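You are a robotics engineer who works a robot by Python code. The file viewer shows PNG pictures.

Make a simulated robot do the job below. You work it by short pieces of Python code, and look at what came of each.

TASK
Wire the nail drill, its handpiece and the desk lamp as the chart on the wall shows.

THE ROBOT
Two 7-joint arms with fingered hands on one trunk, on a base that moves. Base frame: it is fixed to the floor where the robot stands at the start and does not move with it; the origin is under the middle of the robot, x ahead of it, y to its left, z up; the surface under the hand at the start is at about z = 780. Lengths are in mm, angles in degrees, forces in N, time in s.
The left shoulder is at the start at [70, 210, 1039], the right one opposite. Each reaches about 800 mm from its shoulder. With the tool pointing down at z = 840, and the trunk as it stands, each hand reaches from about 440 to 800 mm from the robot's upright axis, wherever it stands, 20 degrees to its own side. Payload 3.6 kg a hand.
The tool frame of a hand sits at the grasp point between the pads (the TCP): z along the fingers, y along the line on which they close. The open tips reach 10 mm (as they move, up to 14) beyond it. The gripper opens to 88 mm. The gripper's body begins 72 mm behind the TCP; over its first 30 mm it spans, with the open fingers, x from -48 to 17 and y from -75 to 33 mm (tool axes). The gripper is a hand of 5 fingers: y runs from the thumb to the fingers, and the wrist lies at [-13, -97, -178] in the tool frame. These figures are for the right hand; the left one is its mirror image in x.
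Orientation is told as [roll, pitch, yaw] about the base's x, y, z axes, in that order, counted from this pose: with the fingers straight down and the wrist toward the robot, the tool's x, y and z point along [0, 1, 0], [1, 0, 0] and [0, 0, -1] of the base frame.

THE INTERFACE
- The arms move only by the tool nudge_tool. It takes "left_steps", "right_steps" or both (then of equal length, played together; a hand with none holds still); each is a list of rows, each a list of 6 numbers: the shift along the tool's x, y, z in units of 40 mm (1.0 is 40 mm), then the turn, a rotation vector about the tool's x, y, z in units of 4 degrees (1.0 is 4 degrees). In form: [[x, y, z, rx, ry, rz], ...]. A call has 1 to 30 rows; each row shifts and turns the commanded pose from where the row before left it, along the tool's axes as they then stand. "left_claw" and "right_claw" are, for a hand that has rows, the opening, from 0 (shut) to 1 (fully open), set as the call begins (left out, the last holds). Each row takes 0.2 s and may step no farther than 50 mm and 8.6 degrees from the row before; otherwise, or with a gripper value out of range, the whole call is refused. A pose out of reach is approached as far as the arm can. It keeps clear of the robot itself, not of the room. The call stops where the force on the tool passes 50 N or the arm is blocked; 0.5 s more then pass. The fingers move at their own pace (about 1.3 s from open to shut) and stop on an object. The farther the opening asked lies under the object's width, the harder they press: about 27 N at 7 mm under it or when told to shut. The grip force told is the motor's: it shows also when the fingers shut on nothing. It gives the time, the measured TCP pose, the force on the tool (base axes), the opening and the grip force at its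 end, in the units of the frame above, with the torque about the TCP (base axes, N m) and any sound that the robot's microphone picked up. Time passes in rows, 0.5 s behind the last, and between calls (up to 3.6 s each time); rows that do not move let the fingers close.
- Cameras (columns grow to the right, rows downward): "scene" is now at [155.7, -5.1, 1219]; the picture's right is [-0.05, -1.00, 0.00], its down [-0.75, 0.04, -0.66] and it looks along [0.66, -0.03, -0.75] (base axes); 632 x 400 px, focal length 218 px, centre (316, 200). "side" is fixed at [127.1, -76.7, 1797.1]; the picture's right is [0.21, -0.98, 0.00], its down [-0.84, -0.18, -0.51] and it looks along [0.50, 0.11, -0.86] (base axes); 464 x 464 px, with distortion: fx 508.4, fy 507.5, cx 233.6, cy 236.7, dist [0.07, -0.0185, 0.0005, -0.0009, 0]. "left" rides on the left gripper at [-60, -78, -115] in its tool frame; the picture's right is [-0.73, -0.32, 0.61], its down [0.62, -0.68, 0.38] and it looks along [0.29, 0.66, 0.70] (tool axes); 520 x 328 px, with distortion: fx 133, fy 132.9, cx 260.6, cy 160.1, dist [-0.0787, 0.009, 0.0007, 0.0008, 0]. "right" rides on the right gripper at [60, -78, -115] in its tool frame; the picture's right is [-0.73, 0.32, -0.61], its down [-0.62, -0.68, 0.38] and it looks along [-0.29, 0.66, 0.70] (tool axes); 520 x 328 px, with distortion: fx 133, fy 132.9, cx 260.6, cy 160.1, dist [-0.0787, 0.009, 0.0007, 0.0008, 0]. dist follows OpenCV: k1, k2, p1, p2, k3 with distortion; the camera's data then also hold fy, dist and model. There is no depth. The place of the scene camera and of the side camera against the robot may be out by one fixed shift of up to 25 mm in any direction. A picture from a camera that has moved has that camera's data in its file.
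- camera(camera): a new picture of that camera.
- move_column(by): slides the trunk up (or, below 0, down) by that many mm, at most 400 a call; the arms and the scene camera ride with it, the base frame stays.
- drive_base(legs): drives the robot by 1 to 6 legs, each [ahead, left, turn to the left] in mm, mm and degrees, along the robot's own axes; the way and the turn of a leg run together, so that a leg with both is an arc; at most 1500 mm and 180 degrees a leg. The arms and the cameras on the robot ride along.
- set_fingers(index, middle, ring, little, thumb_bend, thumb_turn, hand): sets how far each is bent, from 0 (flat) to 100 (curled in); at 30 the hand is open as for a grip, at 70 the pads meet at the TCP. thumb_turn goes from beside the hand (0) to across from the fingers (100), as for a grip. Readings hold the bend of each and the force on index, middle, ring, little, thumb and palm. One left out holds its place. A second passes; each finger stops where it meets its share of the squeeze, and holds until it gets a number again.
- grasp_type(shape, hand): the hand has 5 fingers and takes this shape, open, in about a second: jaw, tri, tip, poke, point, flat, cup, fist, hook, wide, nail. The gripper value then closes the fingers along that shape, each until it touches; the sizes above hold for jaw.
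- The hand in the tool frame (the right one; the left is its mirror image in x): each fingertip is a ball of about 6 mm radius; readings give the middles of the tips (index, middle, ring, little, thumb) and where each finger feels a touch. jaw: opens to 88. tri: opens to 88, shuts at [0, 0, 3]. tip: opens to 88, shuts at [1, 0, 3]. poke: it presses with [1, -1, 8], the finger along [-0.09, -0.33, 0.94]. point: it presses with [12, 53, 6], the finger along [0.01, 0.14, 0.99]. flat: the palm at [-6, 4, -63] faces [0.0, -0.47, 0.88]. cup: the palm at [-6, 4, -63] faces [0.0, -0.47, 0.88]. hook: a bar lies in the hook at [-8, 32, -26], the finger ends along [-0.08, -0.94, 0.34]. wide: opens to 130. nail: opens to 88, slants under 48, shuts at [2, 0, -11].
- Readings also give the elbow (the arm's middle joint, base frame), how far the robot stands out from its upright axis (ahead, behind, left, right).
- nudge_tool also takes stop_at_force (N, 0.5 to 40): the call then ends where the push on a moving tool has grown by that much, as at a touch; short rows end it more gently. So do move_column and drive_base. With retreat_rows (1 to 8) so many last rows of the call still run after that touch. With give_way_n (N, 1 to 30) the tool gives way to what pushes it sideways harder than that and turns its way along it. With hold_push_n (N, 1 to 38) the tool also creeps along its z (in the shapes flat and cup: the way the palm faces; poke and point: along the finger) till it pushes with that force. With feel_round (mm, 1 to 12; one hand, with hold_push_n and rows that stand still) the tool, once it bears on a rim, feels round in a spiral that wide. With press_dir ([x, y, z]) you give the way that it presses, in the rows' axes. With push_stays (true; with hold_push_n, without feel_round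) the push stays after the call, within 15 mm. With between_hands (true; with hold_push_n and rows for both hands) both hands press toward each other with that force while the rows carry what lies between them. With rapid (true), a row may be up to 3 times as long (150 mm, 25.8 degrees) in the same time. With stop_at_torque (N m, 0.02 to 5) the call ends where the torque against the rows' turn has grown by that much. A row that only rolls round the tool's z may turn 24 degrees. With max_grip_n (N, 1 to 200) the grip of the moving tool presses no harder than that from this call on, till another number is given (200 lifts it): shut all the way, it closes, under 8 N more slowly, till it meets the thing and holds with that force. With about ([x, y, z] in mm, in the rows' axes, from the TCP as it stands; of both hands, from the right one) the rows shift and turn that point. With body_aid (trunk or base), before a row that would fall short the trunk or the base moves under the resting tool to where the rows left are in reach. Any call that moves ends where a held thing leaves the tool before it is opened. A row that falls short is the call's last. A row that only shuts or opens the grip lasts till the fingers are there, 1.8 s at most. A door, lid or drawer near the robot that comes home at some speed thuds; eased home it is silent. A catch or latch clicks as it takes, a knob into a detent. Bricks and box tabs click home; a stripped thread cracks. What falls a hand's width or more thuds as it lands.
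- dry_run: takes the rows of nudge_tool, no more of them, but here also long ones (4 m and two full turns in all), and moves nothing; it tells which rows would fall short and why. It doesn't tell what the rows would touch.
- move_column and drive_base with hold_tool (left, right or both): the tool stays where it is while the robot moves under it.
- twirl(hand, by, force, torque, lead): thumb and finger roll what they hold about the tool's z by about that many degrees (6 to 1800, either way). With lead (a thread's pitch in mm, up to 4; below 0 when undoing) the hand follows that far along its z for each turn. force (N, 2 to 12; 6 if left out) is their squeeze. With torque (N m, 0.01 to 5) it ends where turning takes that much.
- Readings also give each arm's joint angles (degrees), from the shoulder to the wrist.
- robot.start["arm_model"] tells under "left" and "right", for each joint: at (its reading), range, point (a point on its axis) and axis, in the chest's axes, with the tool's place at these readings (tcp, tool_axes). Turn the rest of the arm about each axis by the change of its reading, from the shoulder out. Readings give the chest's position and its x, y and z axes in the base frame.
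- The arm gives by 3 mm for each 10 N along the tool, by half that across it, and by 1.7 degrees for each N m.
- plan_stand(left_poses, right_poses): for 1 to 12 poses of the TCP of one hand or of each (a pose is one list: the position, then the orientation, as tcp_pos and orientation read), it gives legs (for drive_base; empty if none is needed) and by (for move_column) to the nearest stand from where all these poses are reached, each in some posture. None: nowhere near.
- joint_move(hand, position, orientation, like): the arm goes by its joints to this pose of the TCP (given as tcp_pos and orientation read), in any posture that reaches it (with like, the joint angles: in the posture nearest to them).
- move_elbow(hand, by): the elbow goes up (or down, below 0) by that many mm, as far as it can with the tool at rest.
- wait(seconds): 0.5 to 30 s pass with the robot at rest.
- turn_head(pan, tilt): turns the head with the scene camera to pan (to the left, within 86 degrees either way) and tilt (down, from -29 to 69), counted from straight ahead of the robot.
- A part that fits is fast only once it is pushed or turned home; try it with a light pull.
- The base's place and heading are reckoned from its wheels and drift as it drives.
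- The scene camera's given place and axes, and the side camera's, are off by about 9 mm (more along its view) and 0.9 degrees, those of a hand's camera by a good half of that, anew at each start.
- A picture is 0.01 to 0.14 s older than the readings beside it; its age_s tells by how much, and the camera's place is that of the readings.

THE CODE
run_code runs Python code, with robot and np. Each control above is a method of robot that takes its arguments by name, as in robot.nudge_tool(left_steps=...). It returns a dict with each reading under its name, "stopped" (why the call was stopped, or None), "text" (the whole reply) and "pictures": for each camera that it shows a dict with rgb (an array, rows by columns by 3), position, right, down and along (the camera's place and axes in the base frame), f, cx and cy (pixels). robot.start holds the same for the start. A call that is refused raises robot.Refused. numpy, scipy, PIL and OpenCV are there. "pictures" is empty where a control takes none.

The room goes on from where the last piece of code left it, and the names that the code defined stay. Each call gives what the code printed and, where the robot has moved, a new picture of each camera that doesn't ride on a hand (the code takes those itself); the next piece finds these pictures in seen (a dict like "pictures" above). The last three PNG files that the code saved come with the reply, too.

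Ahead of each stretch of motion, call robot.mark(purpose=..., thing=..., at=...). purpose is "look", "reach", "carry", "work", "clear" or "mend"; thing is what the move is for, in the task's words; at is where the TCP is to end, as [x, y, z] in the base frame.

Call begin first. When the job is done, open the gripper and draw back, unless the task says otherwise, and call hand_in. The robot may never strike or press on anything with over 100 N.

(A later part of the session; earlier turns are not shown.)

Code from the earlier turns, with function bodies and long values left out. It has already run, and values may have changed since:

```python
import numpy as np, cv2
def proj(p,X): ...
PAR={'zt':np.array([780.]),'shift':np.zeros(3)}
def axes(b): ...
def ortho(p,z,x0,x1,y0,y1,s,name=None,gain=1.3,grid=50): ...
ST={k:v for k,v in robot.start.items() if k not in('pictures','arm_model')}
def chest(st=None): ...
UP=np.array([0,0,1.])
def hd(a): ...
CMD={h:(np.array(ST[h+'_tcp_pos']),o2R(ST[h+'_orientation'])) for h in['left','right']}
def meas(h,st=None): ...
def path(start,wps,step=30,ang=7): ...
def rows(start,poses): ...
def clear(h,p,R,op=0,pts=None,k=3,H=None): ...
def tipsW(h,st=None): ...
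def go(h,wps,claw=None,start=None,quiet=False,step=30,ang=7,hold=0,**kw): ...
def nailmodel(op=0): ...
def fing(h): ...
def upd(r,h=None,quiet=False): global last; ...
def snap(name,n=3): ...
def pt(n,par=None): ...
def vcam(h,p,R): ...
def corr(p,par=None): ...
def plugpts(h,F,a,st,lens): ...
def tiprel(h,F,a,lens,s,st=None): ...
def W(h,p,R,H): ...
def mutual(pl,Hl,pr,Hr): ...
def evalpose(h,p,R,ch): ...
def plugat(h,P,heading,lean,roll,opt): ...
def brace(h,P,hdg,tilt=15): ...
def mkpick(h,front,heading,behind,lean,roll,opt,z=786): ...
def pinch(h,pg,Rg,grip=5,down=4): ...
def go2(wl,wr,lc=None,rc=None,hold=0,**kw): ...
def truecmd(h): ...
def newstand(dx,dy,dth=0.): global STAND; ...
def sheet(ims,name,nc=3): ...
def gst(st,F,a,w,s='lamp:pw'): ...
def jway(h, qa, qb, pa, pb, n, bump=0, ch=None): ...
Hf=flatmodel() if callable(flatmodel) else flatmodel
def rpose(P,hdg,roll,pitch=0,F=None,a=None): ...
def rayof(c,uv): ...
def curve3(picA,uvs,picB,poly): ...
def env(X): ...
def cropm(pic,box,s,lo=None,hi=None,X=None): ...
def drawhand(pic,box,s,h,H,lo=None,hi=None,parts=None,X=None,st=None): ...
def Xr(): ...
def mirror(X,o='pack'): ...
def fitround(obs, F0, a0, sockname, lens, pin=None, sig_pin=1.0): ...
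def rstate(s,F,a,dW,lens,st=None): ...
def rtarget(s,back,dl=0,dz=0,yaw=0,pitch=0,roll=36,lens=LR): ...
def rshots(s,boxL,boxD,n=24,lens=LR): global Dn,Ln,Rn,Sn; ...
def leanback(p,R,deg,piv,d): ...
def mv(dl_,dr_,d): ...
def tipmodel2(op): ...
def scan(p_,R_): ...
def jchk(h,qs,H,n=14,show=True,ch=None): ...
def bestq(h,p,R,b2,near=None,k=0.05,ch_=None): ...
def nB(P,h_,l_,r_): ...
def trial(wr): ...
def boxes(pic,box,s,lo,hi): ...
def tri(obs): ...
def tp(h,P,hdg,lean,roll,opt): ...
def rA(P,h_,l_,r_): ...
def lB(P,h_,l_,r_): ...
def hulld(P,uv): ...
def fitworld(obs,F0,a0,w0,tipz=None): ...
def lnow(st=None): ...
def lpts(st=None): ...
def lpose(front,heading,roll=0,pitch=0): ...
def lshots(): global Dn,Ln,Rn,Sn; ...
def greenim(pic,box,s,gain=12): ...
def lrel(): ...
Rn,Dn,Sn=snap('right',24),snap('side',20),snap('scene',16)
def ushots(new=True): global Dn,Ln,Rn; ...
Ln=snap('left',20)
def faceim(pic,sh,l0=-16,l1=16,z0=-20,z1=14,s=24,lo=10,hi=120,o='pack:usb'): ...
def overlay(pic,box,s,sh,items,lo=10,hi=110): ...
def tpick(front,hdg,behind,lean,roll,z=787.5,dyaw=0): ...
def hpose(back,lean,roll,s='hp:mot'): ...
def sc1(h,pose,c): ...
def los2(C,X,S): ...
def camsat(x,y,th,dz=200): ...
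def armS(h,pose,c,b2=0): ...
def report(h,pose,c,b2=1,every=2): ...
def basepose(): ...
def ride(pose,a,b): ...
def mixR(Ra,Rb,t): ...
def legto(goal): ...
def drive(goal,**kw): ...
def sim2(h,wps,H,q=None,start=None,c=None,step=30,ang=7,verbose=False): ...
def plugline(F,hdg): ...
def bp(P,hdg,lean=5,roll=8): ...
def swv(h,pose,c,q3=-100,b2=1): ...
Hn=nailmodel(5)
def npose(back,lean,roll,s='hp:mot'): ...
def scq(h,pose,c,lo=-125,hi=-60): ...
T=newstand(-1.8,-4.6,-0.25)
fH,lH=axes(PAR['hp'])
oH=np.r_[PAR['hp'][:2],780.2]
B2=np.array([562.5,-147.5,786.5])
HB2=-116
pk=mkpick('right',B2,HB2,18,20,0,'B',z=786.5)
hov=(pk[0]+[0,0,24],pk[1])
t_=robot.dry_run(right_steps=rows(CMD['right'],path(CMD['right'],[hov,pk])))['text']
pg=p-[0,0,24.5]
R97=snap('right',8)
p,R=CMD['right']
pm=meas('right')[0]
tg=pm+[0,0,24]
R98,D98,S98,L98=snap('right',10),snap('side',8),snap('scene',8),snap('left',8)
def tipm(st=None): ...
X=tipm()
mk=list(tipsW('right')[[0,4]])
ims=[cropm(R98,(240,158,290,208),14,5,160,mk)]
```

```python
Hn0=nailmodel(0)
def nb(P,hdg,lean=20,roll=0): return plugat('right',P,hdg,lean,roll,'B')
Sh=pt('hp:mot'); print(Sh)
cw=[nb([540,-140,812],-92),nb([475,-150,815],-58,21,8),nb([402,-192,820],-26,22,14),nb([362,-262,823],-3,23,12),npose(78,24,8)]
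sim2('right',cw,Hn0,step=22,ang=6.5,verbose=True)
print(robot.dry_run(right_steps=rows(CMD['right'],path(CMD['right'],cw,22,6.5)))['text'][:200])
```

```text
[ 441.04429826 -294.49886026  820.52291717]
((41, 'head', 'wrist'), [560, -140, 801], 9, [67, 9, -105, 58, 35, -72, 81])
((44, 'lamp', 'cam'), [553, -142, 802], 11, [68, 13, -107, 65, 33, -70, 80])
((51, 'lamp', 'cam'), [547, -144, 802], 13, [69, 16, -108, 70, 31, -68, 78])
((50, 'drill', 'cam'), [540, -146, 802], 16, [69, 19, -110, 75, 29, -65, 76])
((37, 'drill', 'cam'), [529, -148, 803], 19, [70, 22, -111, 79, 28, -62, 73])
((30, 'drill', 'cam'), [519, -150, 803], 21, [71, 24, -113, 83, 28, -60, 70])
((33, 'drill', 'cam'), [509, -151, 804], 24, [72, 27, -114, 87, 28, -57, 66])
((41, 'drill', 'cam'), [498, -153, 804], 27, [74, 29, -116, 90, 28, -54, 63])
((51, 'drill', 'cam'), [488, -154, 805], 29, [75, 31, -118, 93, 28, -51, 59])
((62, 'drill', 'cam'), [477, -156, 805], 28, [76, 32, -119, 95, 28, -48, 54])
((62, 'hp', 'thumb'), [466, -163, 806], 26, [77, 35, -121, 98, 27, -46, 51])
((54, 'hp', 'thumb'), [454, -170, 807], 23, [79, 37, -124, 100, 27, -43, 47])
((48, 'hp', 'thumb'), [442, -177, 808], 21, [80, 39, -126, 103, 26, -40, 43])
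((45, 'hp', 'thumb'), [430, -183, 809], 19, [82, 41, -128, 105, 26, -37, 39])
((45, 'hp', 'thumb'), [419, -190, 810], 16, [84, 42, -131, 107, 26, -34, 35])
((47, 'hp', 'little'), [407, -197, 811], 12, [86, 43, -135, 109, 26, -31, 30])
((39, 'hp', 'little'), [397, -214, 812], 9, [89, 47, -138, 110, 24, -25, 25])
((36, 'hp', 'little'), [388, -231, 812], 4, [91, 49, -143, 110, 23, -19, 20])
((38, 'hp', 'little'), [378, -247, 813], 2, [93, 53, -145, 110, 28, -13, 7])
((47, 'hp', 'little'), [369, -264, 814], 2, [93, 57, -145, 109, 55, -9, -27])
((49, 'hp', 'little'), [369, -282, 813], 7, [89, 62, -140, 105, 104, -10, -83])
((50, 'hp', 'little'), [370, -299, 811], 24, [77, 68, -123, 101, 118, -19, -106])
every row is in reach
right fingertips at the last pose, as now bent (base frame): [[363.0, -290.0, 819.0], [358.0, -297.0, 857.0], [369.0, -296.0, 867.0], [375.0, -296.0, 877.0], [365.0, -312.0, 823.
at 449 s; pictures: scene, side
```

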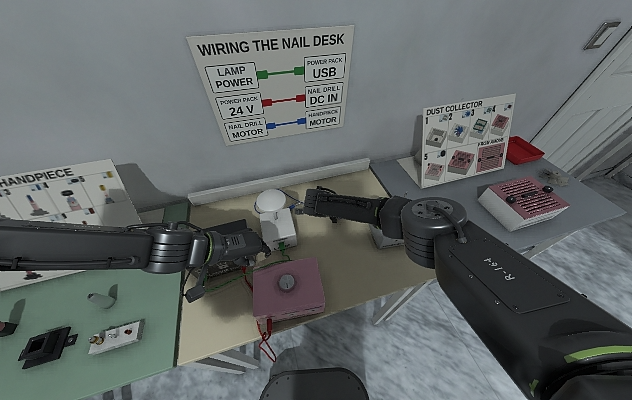

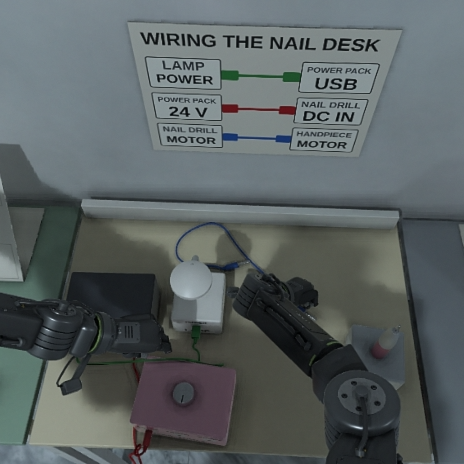

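```python
c=chest(); pb=brace('left',oH+fH*70+lH*31+UP*(65.8+6),-58,20); CL=vcam('left',*pb)['position']; AL,nl=W('left',*pb,Hf); AL=AL[[n!='cam' for n in nl]]
sideC=corr(D98)['position']; sceneC=corr(S98)['position']
def swn(pose,q3=-100):
    sc,(Q,S_,E)=evalpose('right',*pose,c); i=np.abs(Q[1,1,:,2]-q3).argmin(); return Q[1,1,i].round().astype(int).tolist()
for lean,back in ((24,58),(44,19)):
  for roll in (-10,0,10,20,30):
    p,R=npose(back,lean,roll); A,nn=W('right',p,R,Hn0); Sall=np.vstack([A,AL]); Ao=A[[n!='cam' for n in nn]]; CR=vcam('right',p,R)['position']; Xs=(Sh,Sh-fH*10,Sh-fH*25)
    print(lean,roll,swn((p,R)),clear('right',p,R,H=Hn0,k=1),mutual(pb,Hf,(p,R),Hn0)[0],*([] if lean>30 else ['L',[los2(CL,X,Sall) for X in Xs],'D',[los2(sideC,X,Sall) for X in Xs],'S',[los2(sceneC,X,Sall) for X in Xs],'R',[los2(CR,X,Ao) for X in Xs]]))
for w in cw: print(swn(w))
```

```text
24 -10 [60, 66, -104, 85, 159, -37, -143] [(31, 'hp', 'little')] 51 L [27, 21, 12] D [15, 7, -1] S [16, 10, -1] R [-7, -6, -1]
24 0 [60, 68, -101, 92, 134, -29, -122] [(31, 'hp', 'little')] 47 L [25, 18, 8] D [14, 5, -7] S [11, 4, -1] R [-7, -6, -1]
24 10 [59, 68, -98, 99, 102, -28, -94] [(30, 'hp', 'little')] 43 L [21, 15, 5] D [16, 7, -6] S [7, 0, -2] R [-7, -6, -1]
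24 20 [65, 66, -104, 103, 75, -30, -69] [(30, 'hp', 'little')] 40 L [16, 11, 3] D [18, 9, -4] S [5, -3, -10] R [-7, -6, -1]
24 30 [62, 64, -101, 107, 56, -41, -54] [(29, 'hp', 'little')] 36 L [12, 6, 1] D [20, 12, -1] S [6, -2, -14] R [-7, -6, -1]
44 -10 [53, 64, -99, 83, -173, -31, 179] [(10, 'hp', 'ring')] 34
44 0 [52, 66, -96, 90, 169, -19, -170] [(9, 'hp', 'ring')] 31
44 10 [58, 67, -102, 96, 135, -9, -141] [(9, 'hp', 'ring')] 25
44 20 [56, 66, -98, 100, 61, -13, -72] [(9, 'hp', 'ring')] 20
44 30 [61, 64, -104, 104, 34, -23, -48] [(7, 'hp', 'little')] 17
[65, 21, -102, 75, 25, -67, 71]
[63, 36, -100, 95, 26, -54, 40]
[60, 53, -99, 109, 36, -42, 0]
[63, 67, -105, 109, 71, -25, -56]
[62, 70, -104, 101, 108, -24, -100]
at 449 s; pictures: none, as the robot has not moved
```

```python
cw=[nb([540,-142,812],-92),nb([475,-155,815],-58,21,10),nb([402,-195,820],-26,22,20)]
robot.mark(purpose='carry',thing='blue cable plug to the handpiece MOTOR socket',at=[float(v) for v in npose(60,24,20)[0]])
r=go('right',cw,claw=0.0,step=18,ang=5.5,hold=1,max_grip_n=6)
fing('right'); print(ST['right_elbow'])
R99,D99,S99,L99=snap('right',10),snap('side',8),snap('scene',8),snap('left',8)
X=tipm(); mk=list(tipsW('right')[[0,4]])
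ims=[cropm(R99,(240,158,290,208),14,5,160,mk)]
for pic,hf,s in((S99,16,22),(D99,24,14),(L99,18,19)):
    u=proj(corr(pic),[X+hd(-26)*15])[0].astype(int); ims.append(cropm(pic,(u[0]-hf,u[1]-hf,u[0]+hf,u[1]+hf),s,10,190,mk))
sheet(ims,'a.png',2)
ortho(corr(D99),785,300,780,-380,220,2.2,'b.png',gain=1.6)
```

```text
t 452.9 stopped: None
  right [406.2, -201.5, 811.4] [-21.8, 19.7, 64.2] F [-0.1, -0.6, 0.0] T [0.0, 0.03, 0.01] open 7.7 grip 3.1 q [81.0, 45.0, -125.0, 109.0, 37.0, -40.0, 14.0]
  > right joints allow a turn about the tool's z of: [60.0, -130.0]
  tips [[3.1, 9.1, -10.7], [1.8, -13.0, -10.6]] ff [2.6, 0.0, 0.0, 0.1, 2.7, 0.1] touch [[3.4, 4.8, -10.5], None, None, None, [1.4, -8.0, -11.4]]
[232.6, -407.4, 1186.1]
at 453 s; pictures: scene, side, a.png, b.png
```

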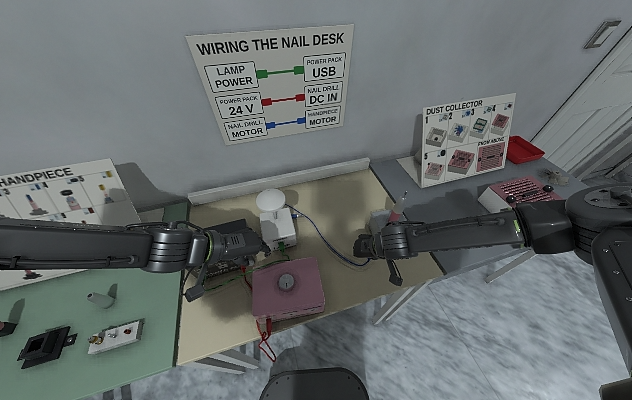

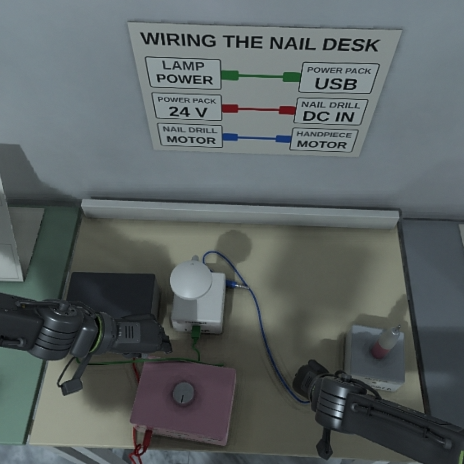

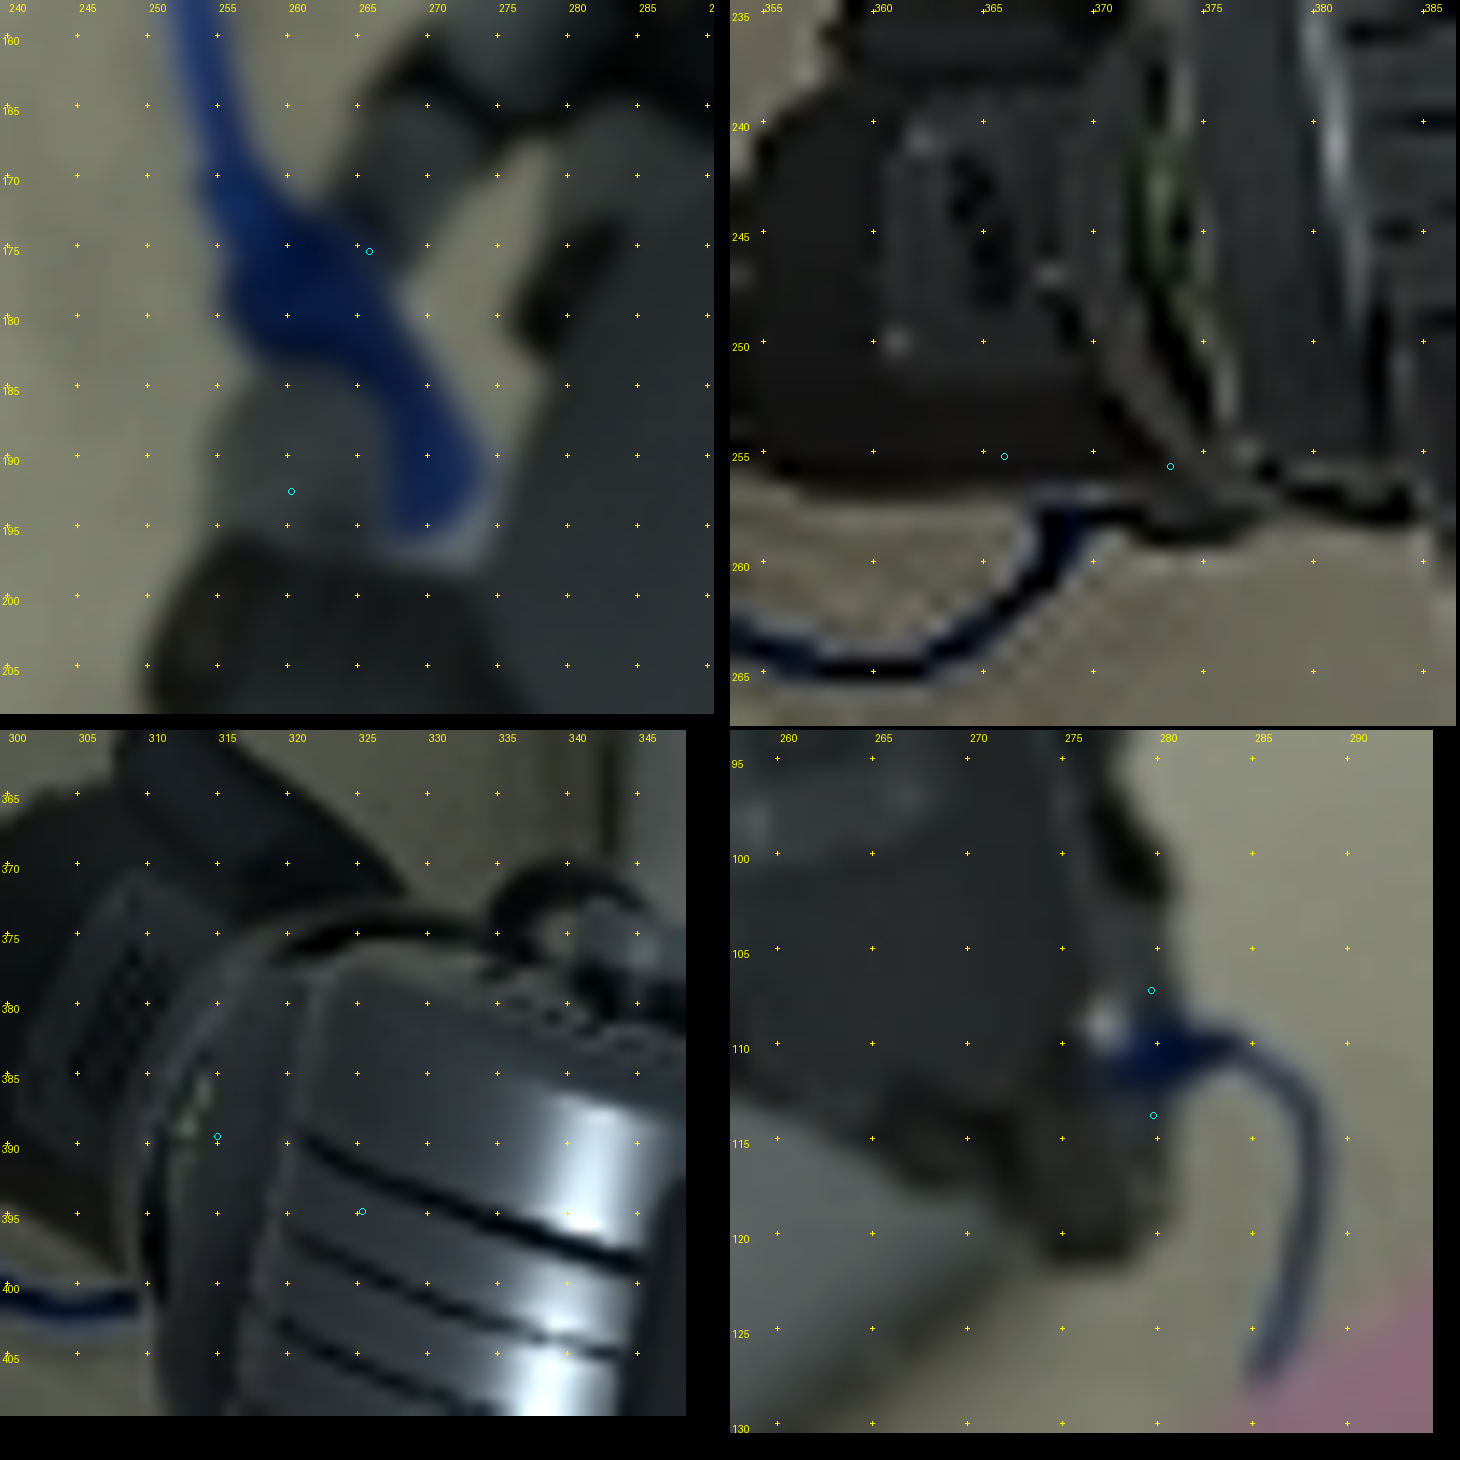

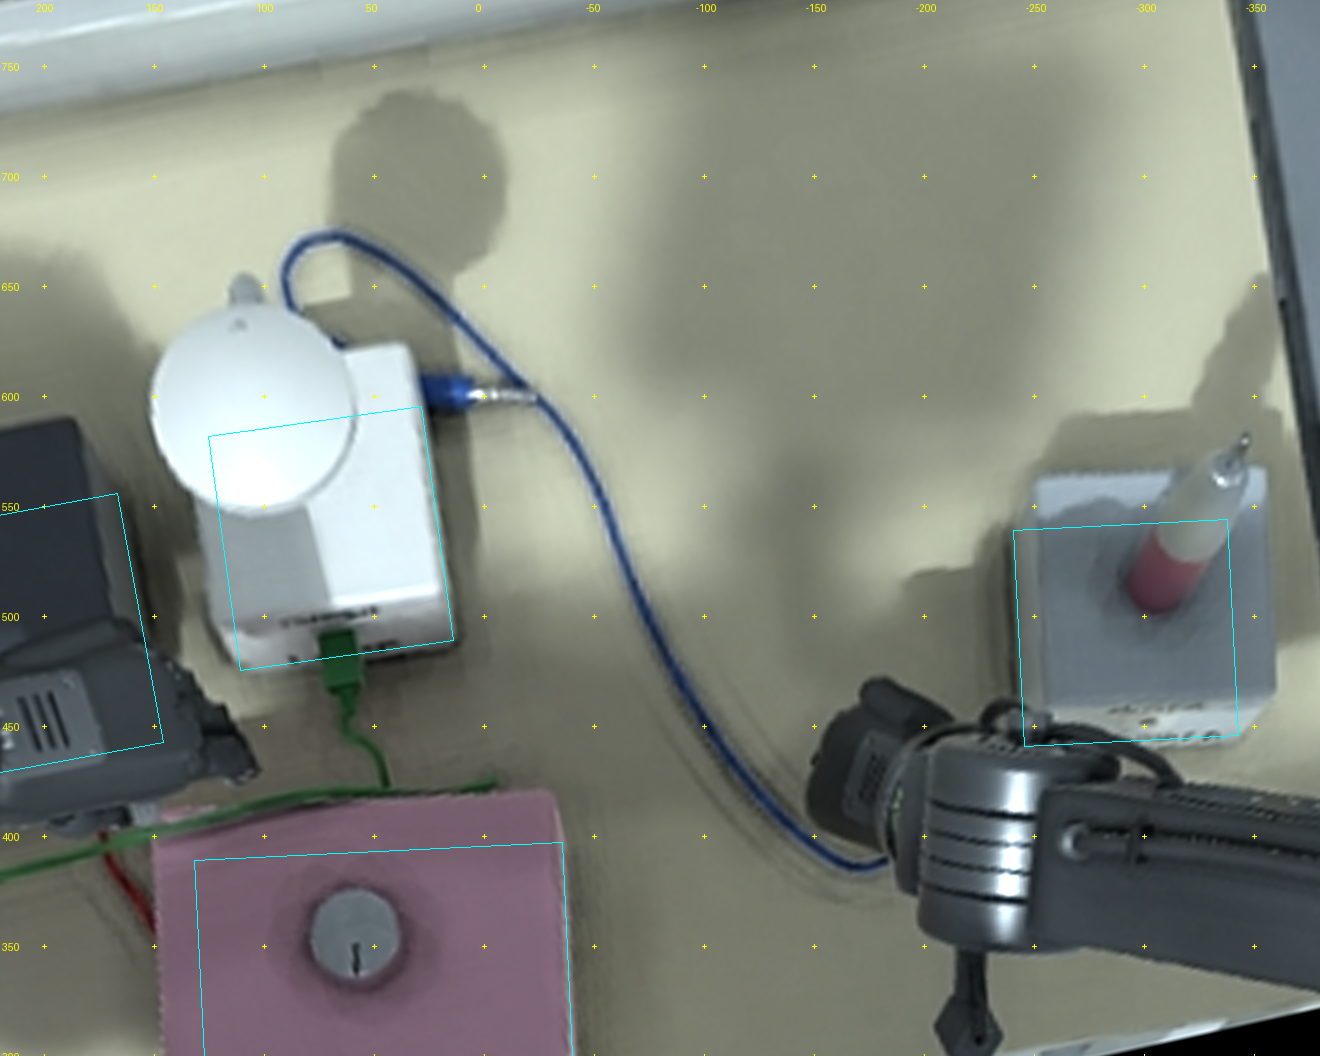

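```python
CMD['left']=(truecmd('left'),meas('left')[1]); print(CMD['left'][0].round(1),meas('left')[0])
pbH=brace('left',oH+fH*70+lH*31+UP*(65.8+6),-58,20); pbh=(pbH[0]+[0,0,10],pbH[1])
wl_=[(np.array([385,-40,915.]),mixR(CMD['left'][1],pbH[1],0.5)),(pbH[0]+[-15,25,35],pbH[1]),pbh]
wr_=[nb([364,-262,823],-3,23,24)+(14,4),npose(64,24,20)+(12,4)]
sim2('left',wl_,Hf); sim2('right',wr_,Hn0)
Pl=path(CMD['left'],wl_); Pr=path(CMD['right'],wr_); n=max(len(Pl),len(Pr)); print(len(Pl),len(Pr),[mutual(Pl[min(k,len(Pl)-1)],Hf,Pr[min(k,len(Pr)-1)],Hn0)[0] for k in range(n)])
print(pbH[0].round(),clear('left',*pbH,H=Hf),clear('left',*CMD['left'],H=Hf))
print(robot.dry_run(left_steps=rows(CMD['left'],Pl+[Pl[-1]]*(n-len(Pl))),right_steps=rows(CMD['right'],Pr+[Pr[-1]]*(n-len(Pr))))['text'][:120])
```

```text
[383.2 104.3 926.2] [384.3 105.9 925. ]
n 13 min clear ((8, 'piece', 'index'), [461, -190, 833]) min margin (14, [98, 50, -133, 125, 25, -17, 52]) end [75, -3, -118, 69, 36, -26, 60]
n 10 min clear ((35, 'hp', 'little'), [384, -301, 812]) min margin (2, [95, 54, -145, 111, 45, -21, -18]) end [95, 57, -145, 105, 73, -14, -54]
13 10 [170, 152, 136, 121, 104, 96, 87, 80, 74, 64, 51, 46, 46]
[ 461. -190.  823.] [(0, 'hp', 'middle'), (8, 'piece', 'index'), (82, 'drill', 'wrist')] [(17, 'head', 'little'), (73, 'stem', 'little'), (81, 'knob', 'thumb')]
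every row is in reach
left fingertips at the last pose, as now bent (base frame): [[473.0, -207.0, 832.0], [462.0, -180.
at 453 s; pictures: scene, side
```

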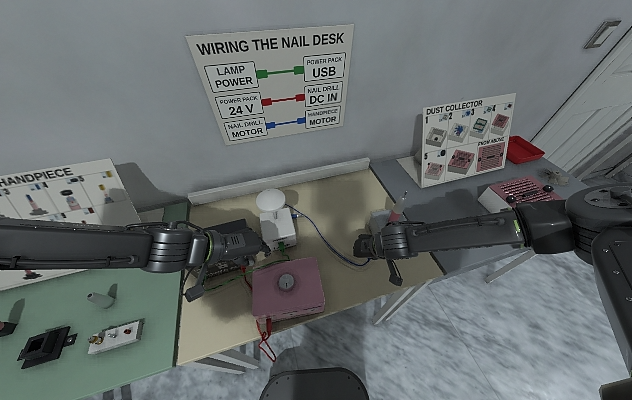

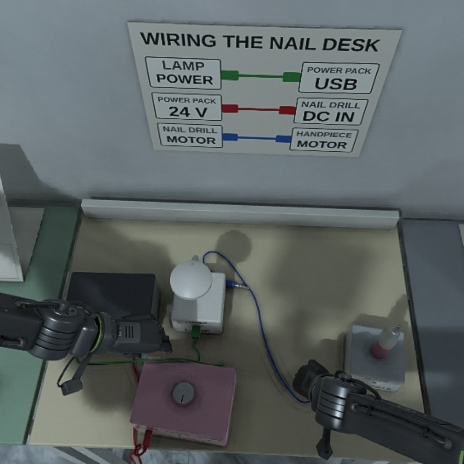

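```python
pbH=brace('left',oH+fH*72+lH*33+UP*(65.8+6),-60,20); pbh=(pbH[0]+[0,0,10],pbH[1])
wl_=[(np.array([385,-40,915.]),mixR(CMD['left'][1],pbH[1],0.5)),(pbH[0]+[-15,25,35],pbH[1]),pbh]
wr_=[nb([364,-262,823],-3,23,24)+(11,3.5),npose(64,24,20)+(9,3)]
robot.mark(purpose='carry',thing='blue cable plug to the handpiece MOTOR socket',at=[float(v) for v in wr_[-1][0]])
upd(robot.grasp_type(shape='flat',hand='left'),'left')
r=go2(wl_,wr_,hold=1)
fing('right'); print(ST['right_elbow'],ST['left_elbow'])
R100,D100,S100,L100=snap('right',10),snap('side',10),snap('scene',10),snap('left',10)
mk=list(tipsW('right')[[0,4]])+[Sh]+list(tipsW('left'))
ims=[cropm(R100,(240,158,310,228),10,5,160,mk)]
for pic,hf,s in((S100,25,15),(D100,38,10),(L100,38,10)):
    u=proj(corr(pic),[Sh-fH*5])[0].astype(int); ims.append(cropm(pic,(u[0]-hf,u[1]-hf,u[0]+hf,u[1]+hf),s,10,190,mk))
sheet(ims,'a.png',2)
ortho(corr(D100),785,300,780,-380,220,2.0,'b.png',gain=1.6)
```

```text
t 453.9 stopped: None
  left [384.4, 105.9, 925.0] [4.1, -10.1, -71.9] F [1.1, 0.1, 0.4] T [0.0, -0.04, -0.02] open 80.6 grip 0.1 q [103.0, 54.0, -140.0, 126.0, 25.0, -11.0, 49.0]
t 457.9 stopped: None
  left [467.5, -184.4, 833.0] [4.0, -8.2, -61.9] F [-0.3, -1.3, 0.2] T [-0.01, 0.0, 0.04] open 0.1 grip 0.0 q [76.0, -2.0, -120.0, 70.0, 37.0, -23.0, 59.0]
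  right [385.1, -300.8, 811.9] [-23.7, 20.0, 93.0] F [0.2, 1.1, 0.7] T [-0.02, -0.01, -0.01] open 7.7 grip 2.7 q [84.0, 63.0, -128.0, 105.0, 74.0, -22.0, -61.0]
  > left joints allow a turn about the tool's z of: [20.0, -80.0]
  > right joints allow a turn about the tool's z of: [190.0, -120.0]
  tips [[3.1, 9.1, -10.7], [1.8, -13.0, -10.6]] ff [2.7, 0.0, 0.0, 0.0, 2.6, 0.0] touch [[3.0, 5.5, -9.7], None, None, None, [1.8, -7.2, -10.8]]
[154.2, -468.5, 1205.8] [340.3, 164.6, 1153.2]
at 458 s; pictures: scene, side, a.png, b.png
```

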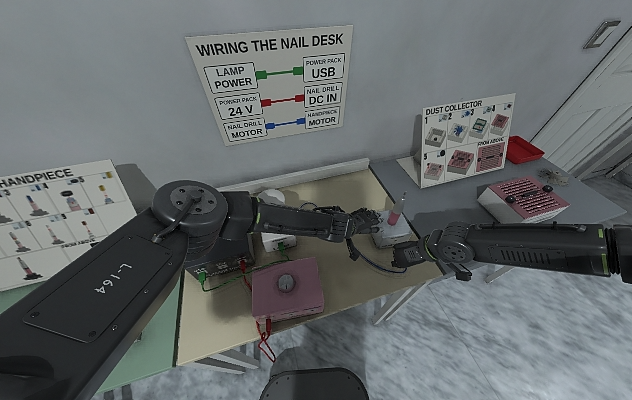

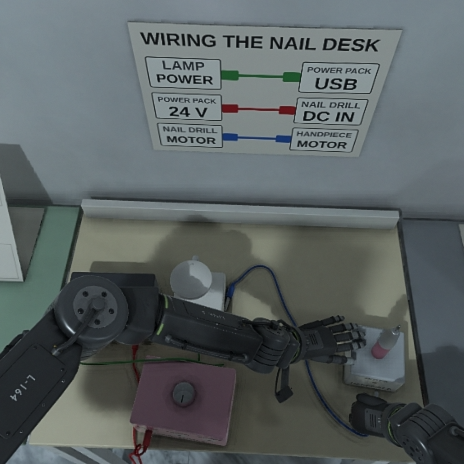

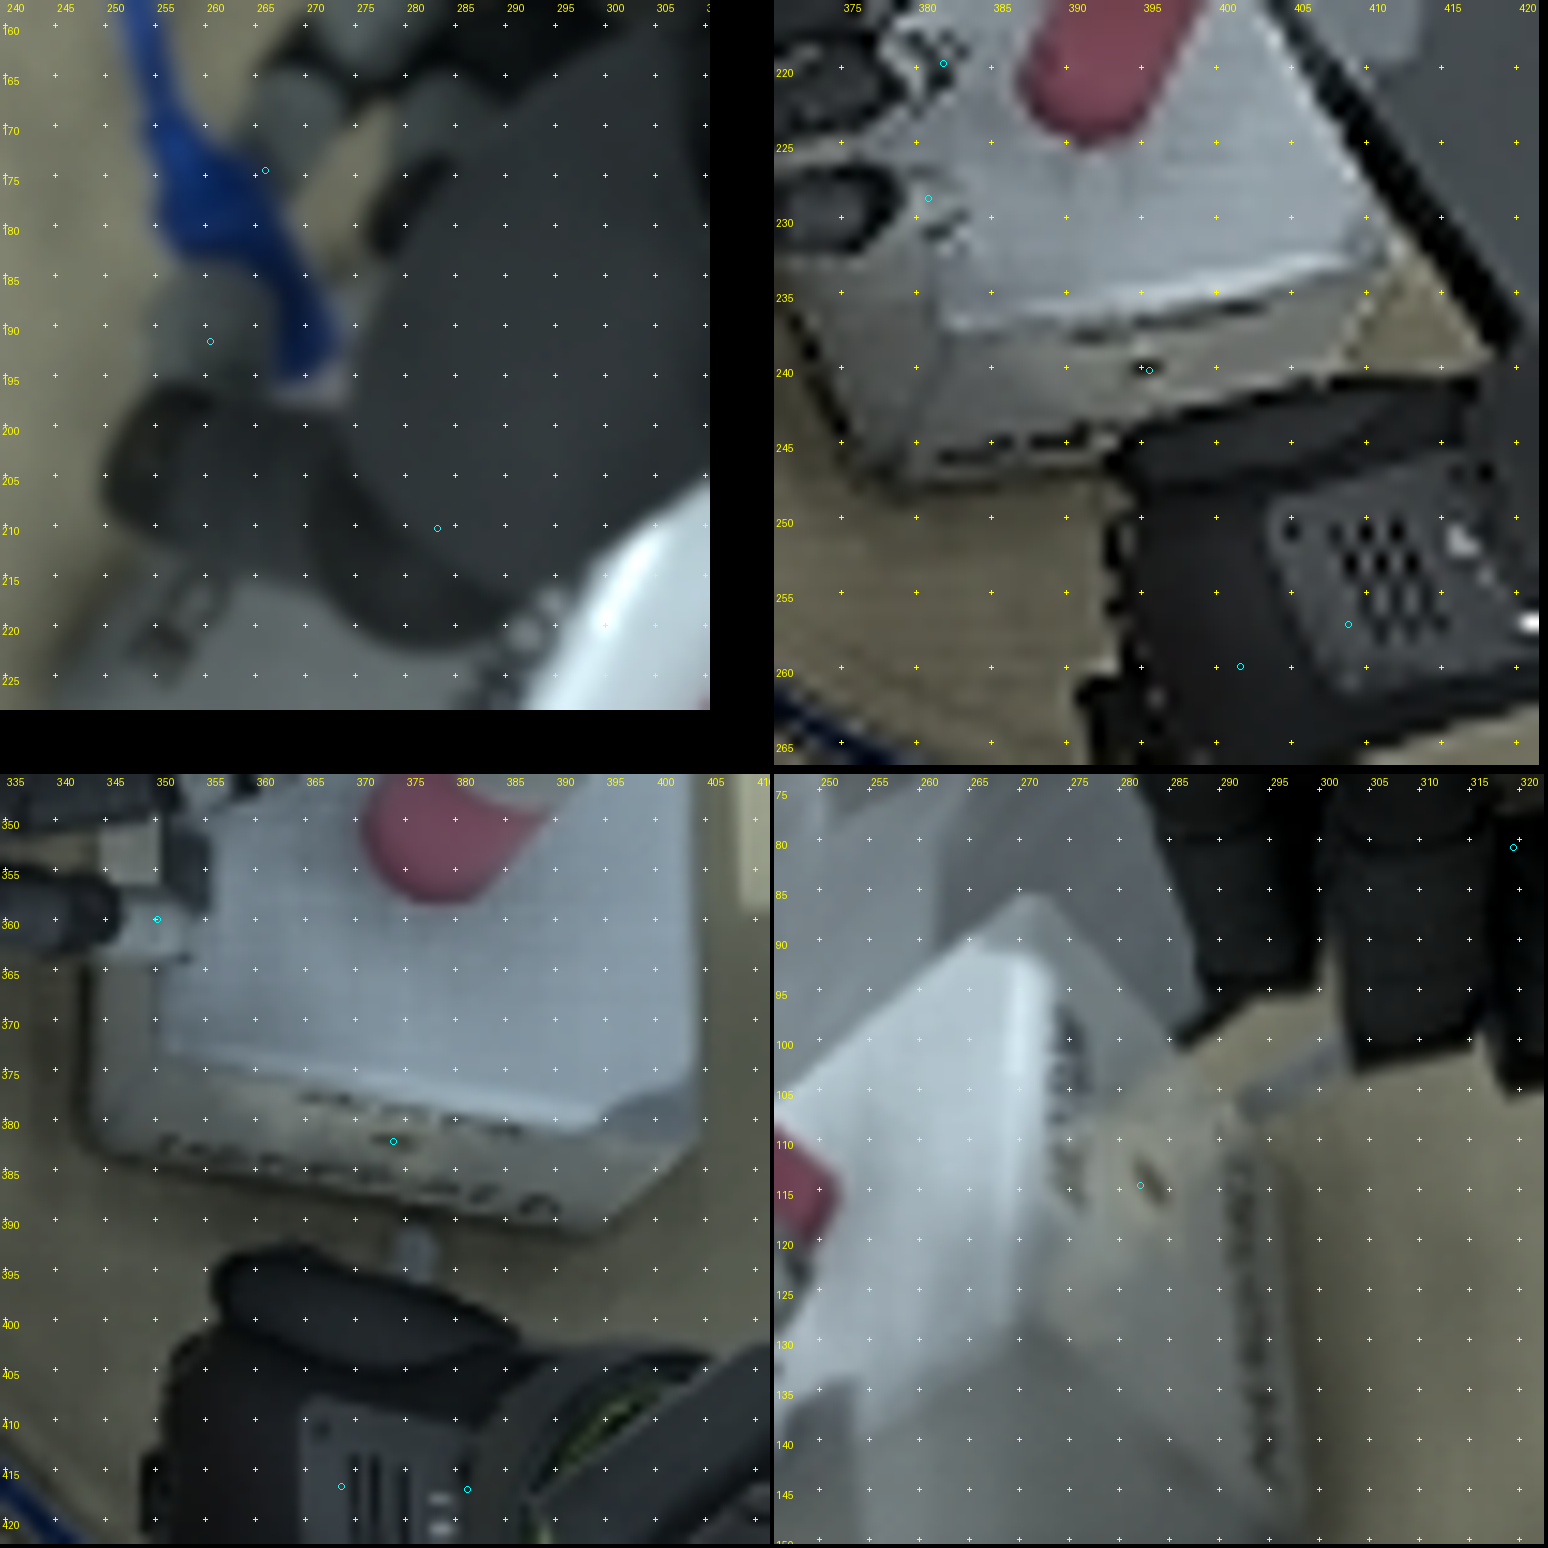

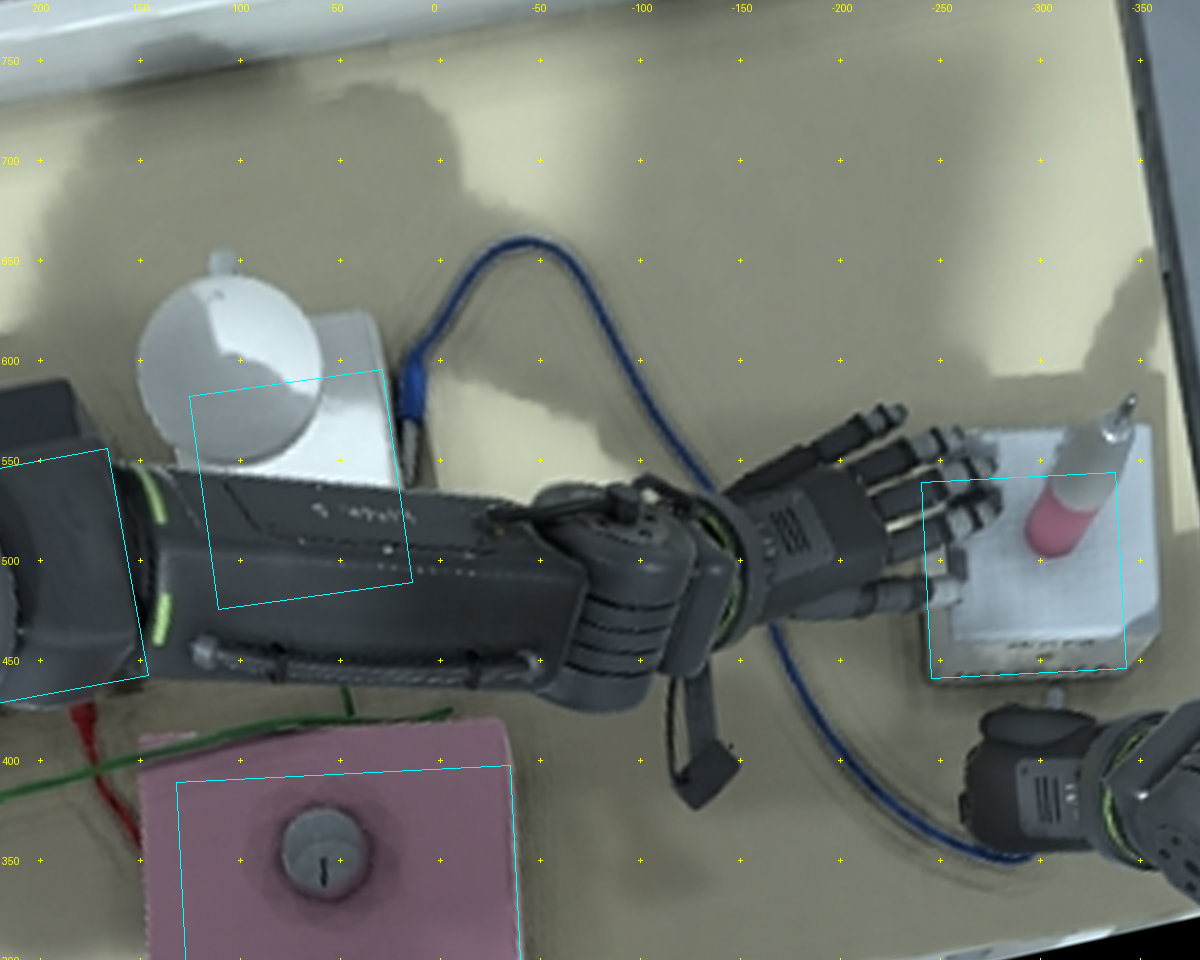

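```python
p,R=CMD['left']; tg=p-[0,0,8]
robot.mark(purpose='work',thing='hold the handpiece stand down',at=[float(v) for v in tg])
r=go('left',[(tg,R)],hold=7,step=4,hold_push_n=20,press_dir=[float(v) for v in R.T@-UP],push_stays=True)
print(ST['left_finger forces'],tipsW('left').round(1)[:2])
def hshots(n=24):
    global Rn,Ln,Dn,Sn
    Rn,Ln,Dn,Sn=snap('right',8),snap('left',n),snap('side',n),snap('scene',8)
    u=proj(corr(Ln),[Sh])[0].astype(int)
    sheet([cropm(Ln,(u[0]-8,u[1]-18,u[0]+26,u[1]+10),28,60,170,[Sh]),cropm(Dn,(361,375,387,403),30,40,160,[Sh])],'a.png',2)
hshots()
def jac(pic,X,o='hp'):
    f,l=axes(PAR[o]); c=corr(pic); return np.array([(proj(c,[X+d])[0]-proj(c,[X-d])[0])/2 for d in(f,l,UP)]).T
print(jac(Ln,Sh).round(2),jac(Dn,Sh).round(2),jac(Sn,Sh).round(2))
```

```text
t 460.4 stopped: None
  left [468.5, -186.5, 815.4] [4.2, -11.5, -62.1] F [-3.9, 2.3, 18.9] T [-1.47, -0.9, -0.17] open 0.1 grip 0.1 q [70.0, -2.0, -116.0, 66.0, 28.0, -20.0, 59.0]
  > left joints allow a turn about the tool's z of: [20.0, -70.0]
[7.4, 10.5, 1.1, 0.0, 0.0, 0.1] [[ 494.3 -260.4  854.8]
 [ 515.4 -258.8  853.8]]
[[-0.54 -0.02 -0.45]
 [ 0.4   0.41 -0.46]] [[ 0.   -0.54  0.13]
 [-0.53 -0.09 -0.14]] [[-0.13 -0.3   0.09]
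 [-0.28  0.05 -0.16]]
at 460 s; pictures: scene, side, a.png
```

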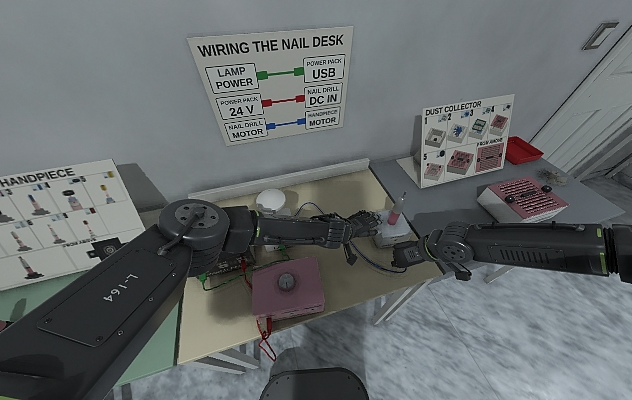

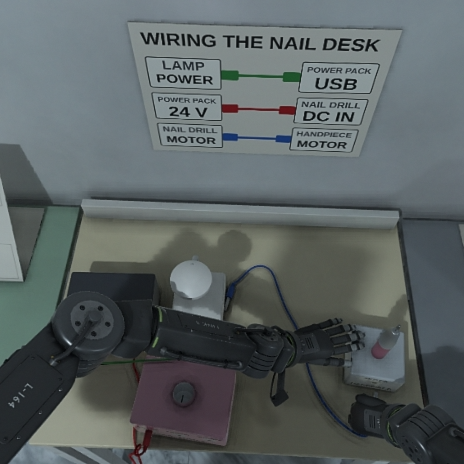

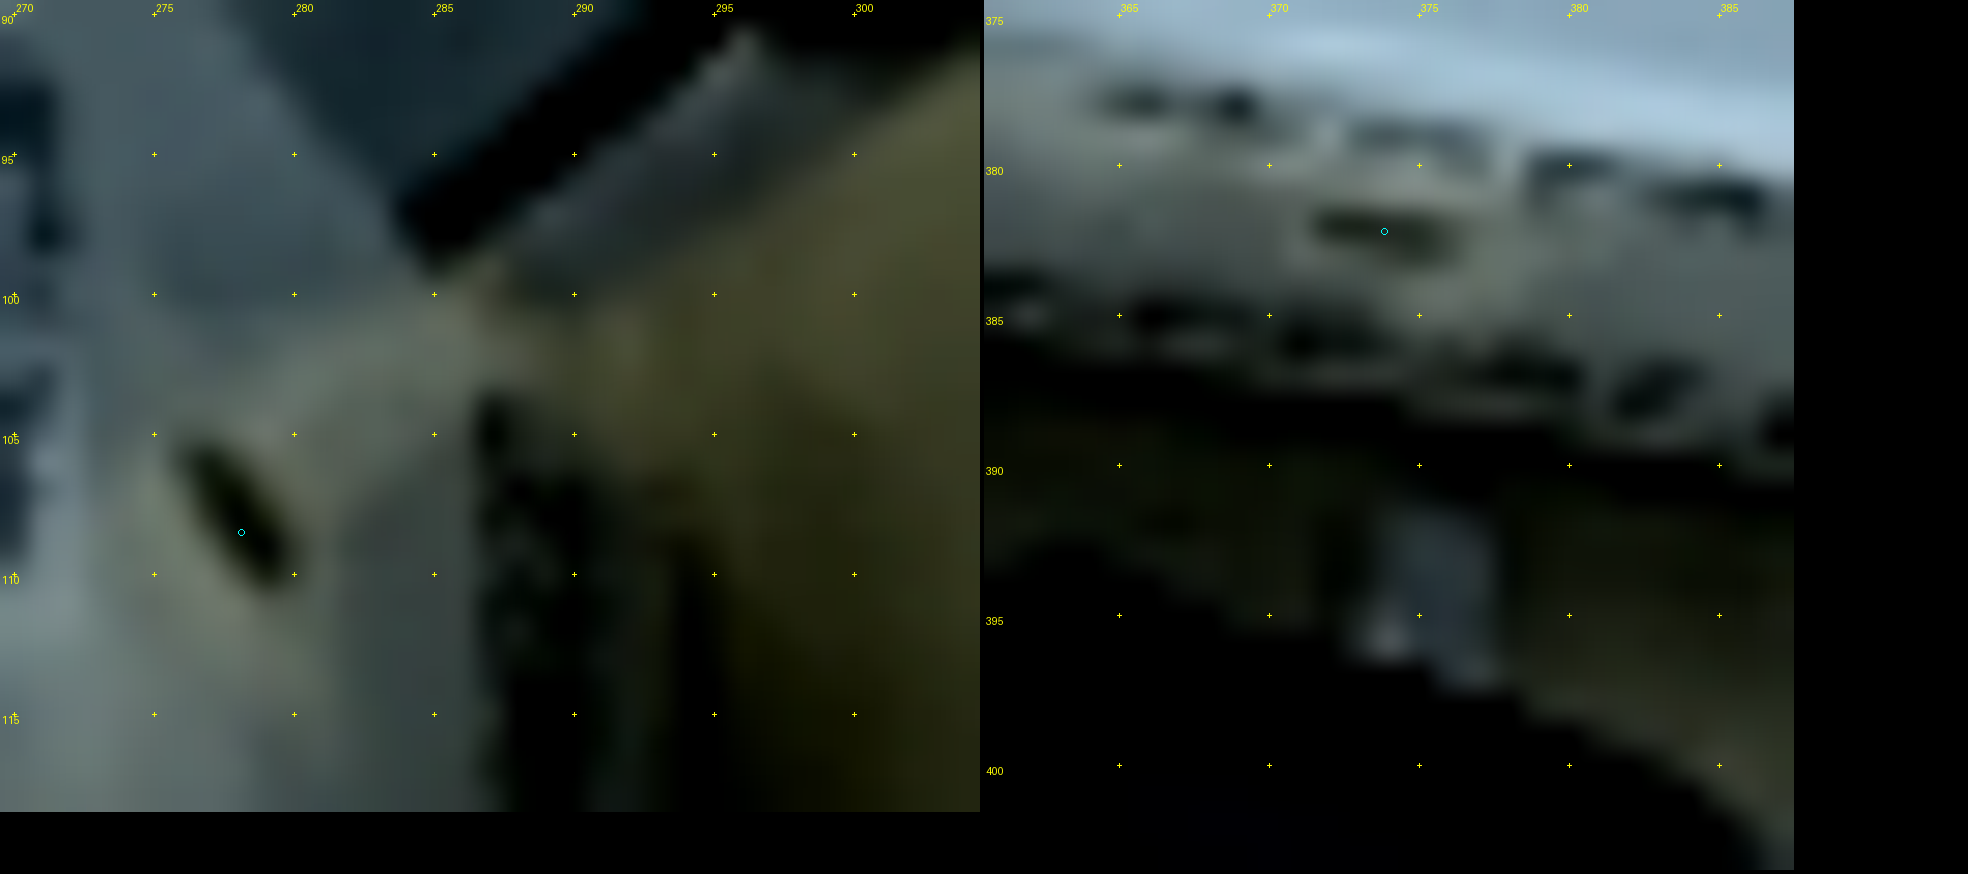

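```python
R101,L101,D101=snap('right',20),Ln,Dn
PAR['hp'][:2]-=lH[:2]*0.2; Sh=pt('hp:mot')
pinB=np.array([2.5,-2,-10.9]); aB=pk[1].T@(hd(HB2)*np.cos(np.radians(5))-UP*np.sin(np.radians(5))); FB=pinB+aB*19.5; LB=[28.5,0,-27.5,-37.5]
Xp=plugpts('right',FB,aB,ST,LB); print(tiprel('right',FB,aB,LB,'hp:mot'), np.degrees(np.arcsin((meas('right')[1]@aB)[2])))
sheet([cropm(R101,(246,160,282,202),22,15,140,Xp+list(tipsW('right')[[0,4]])),cropm(L101,(280,72,326,106),21,20,150,Xp)],'a.png',2)
```

```text
[-17.4  -0.4   0.2] -1.0336544539333545
at 460 s; pictures: a.png
```

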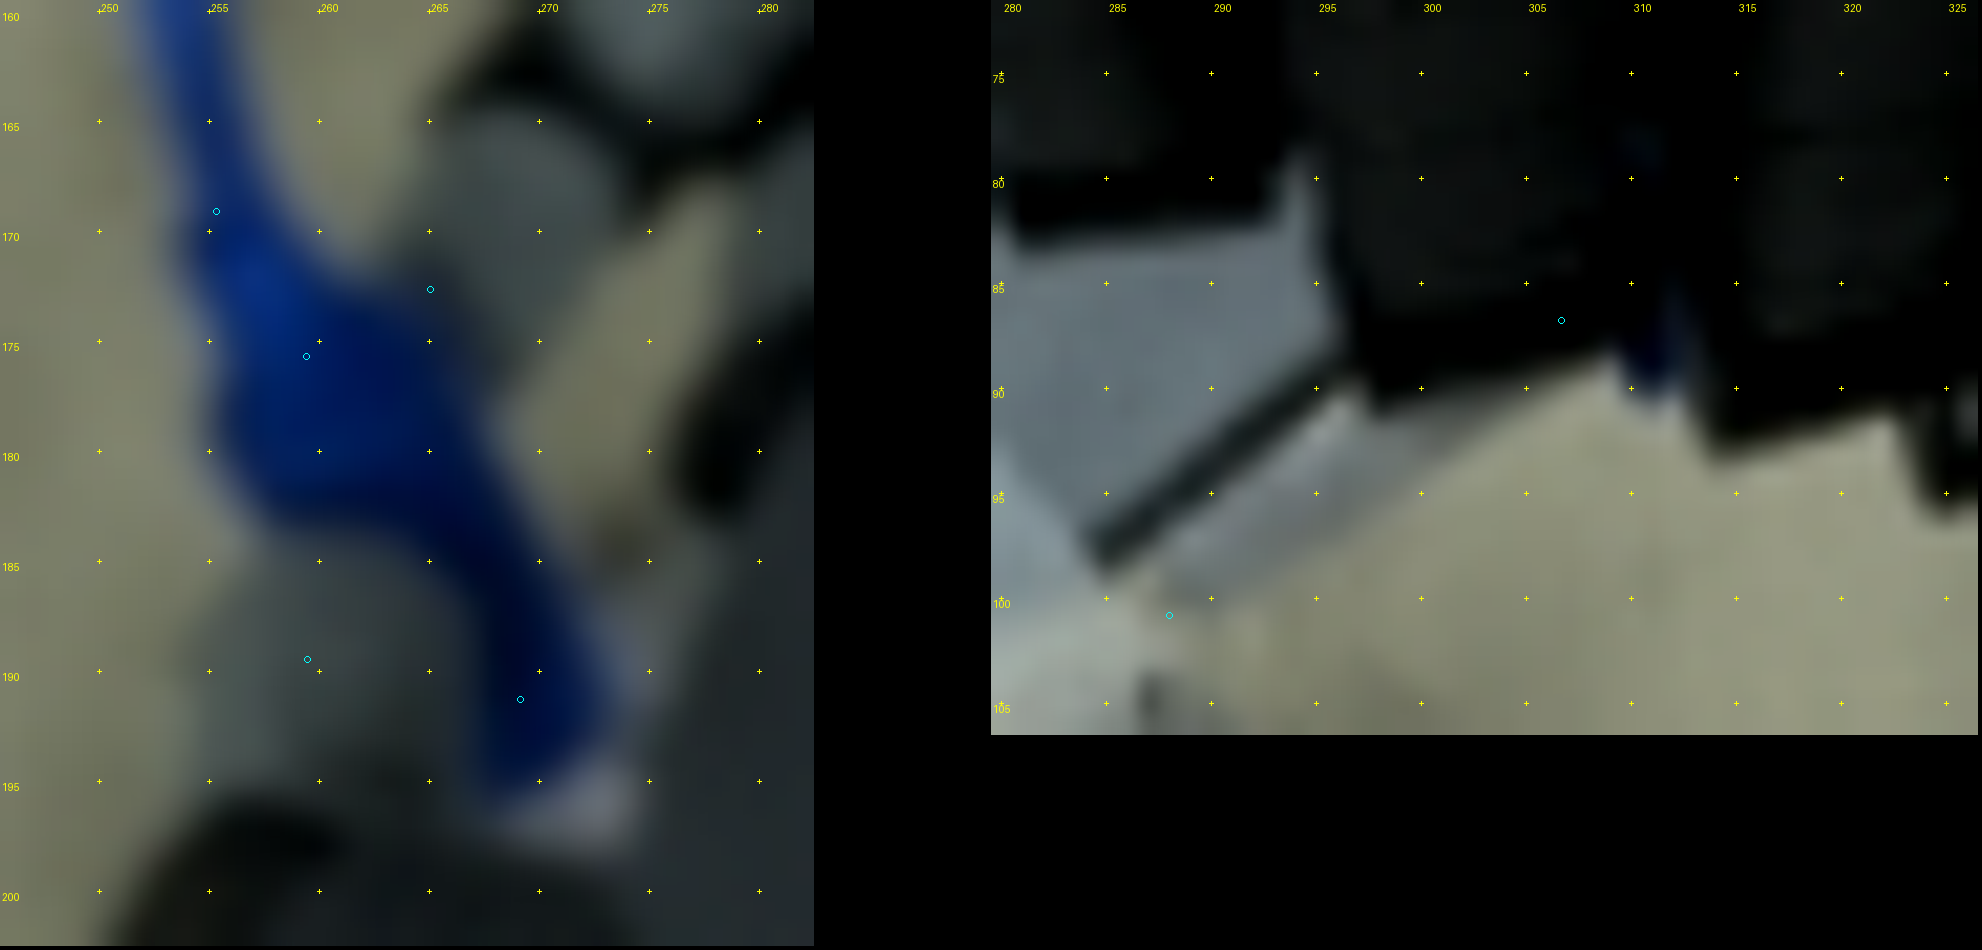

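```python
p,R=CMD['right']; tg=p+13*fH+2.7*lH
robot.mark(purpose='carry',thing='blue cable plug to the handpiece MOTOR socket',at=[float(v) for v in tg])
r=go('right',[(tg,R)],hold=3,step=4.5,stop_at_force=2.5)
print(tiprel('right',FB,aB,LB,'hp:mot'))
hshots()
```

```text
t 463.1 stopped: None
  right [396.7, -296.6, 811.6] [-23.9, 20.0, 93.0] F [0.3, -0.7, 0.0] T [0.01, -0.03, -0.01] open 7.7 grip 3.1 q [80.0, 61.0, -124.0, 102.0, 77.0, -23.0, -64.0]
  > right joints allow a turn about the tool's z of: [180.0, -140.0]
[-3.1  1.3 -0.7]
at 463 s; pictures: scene, side, a.png
```

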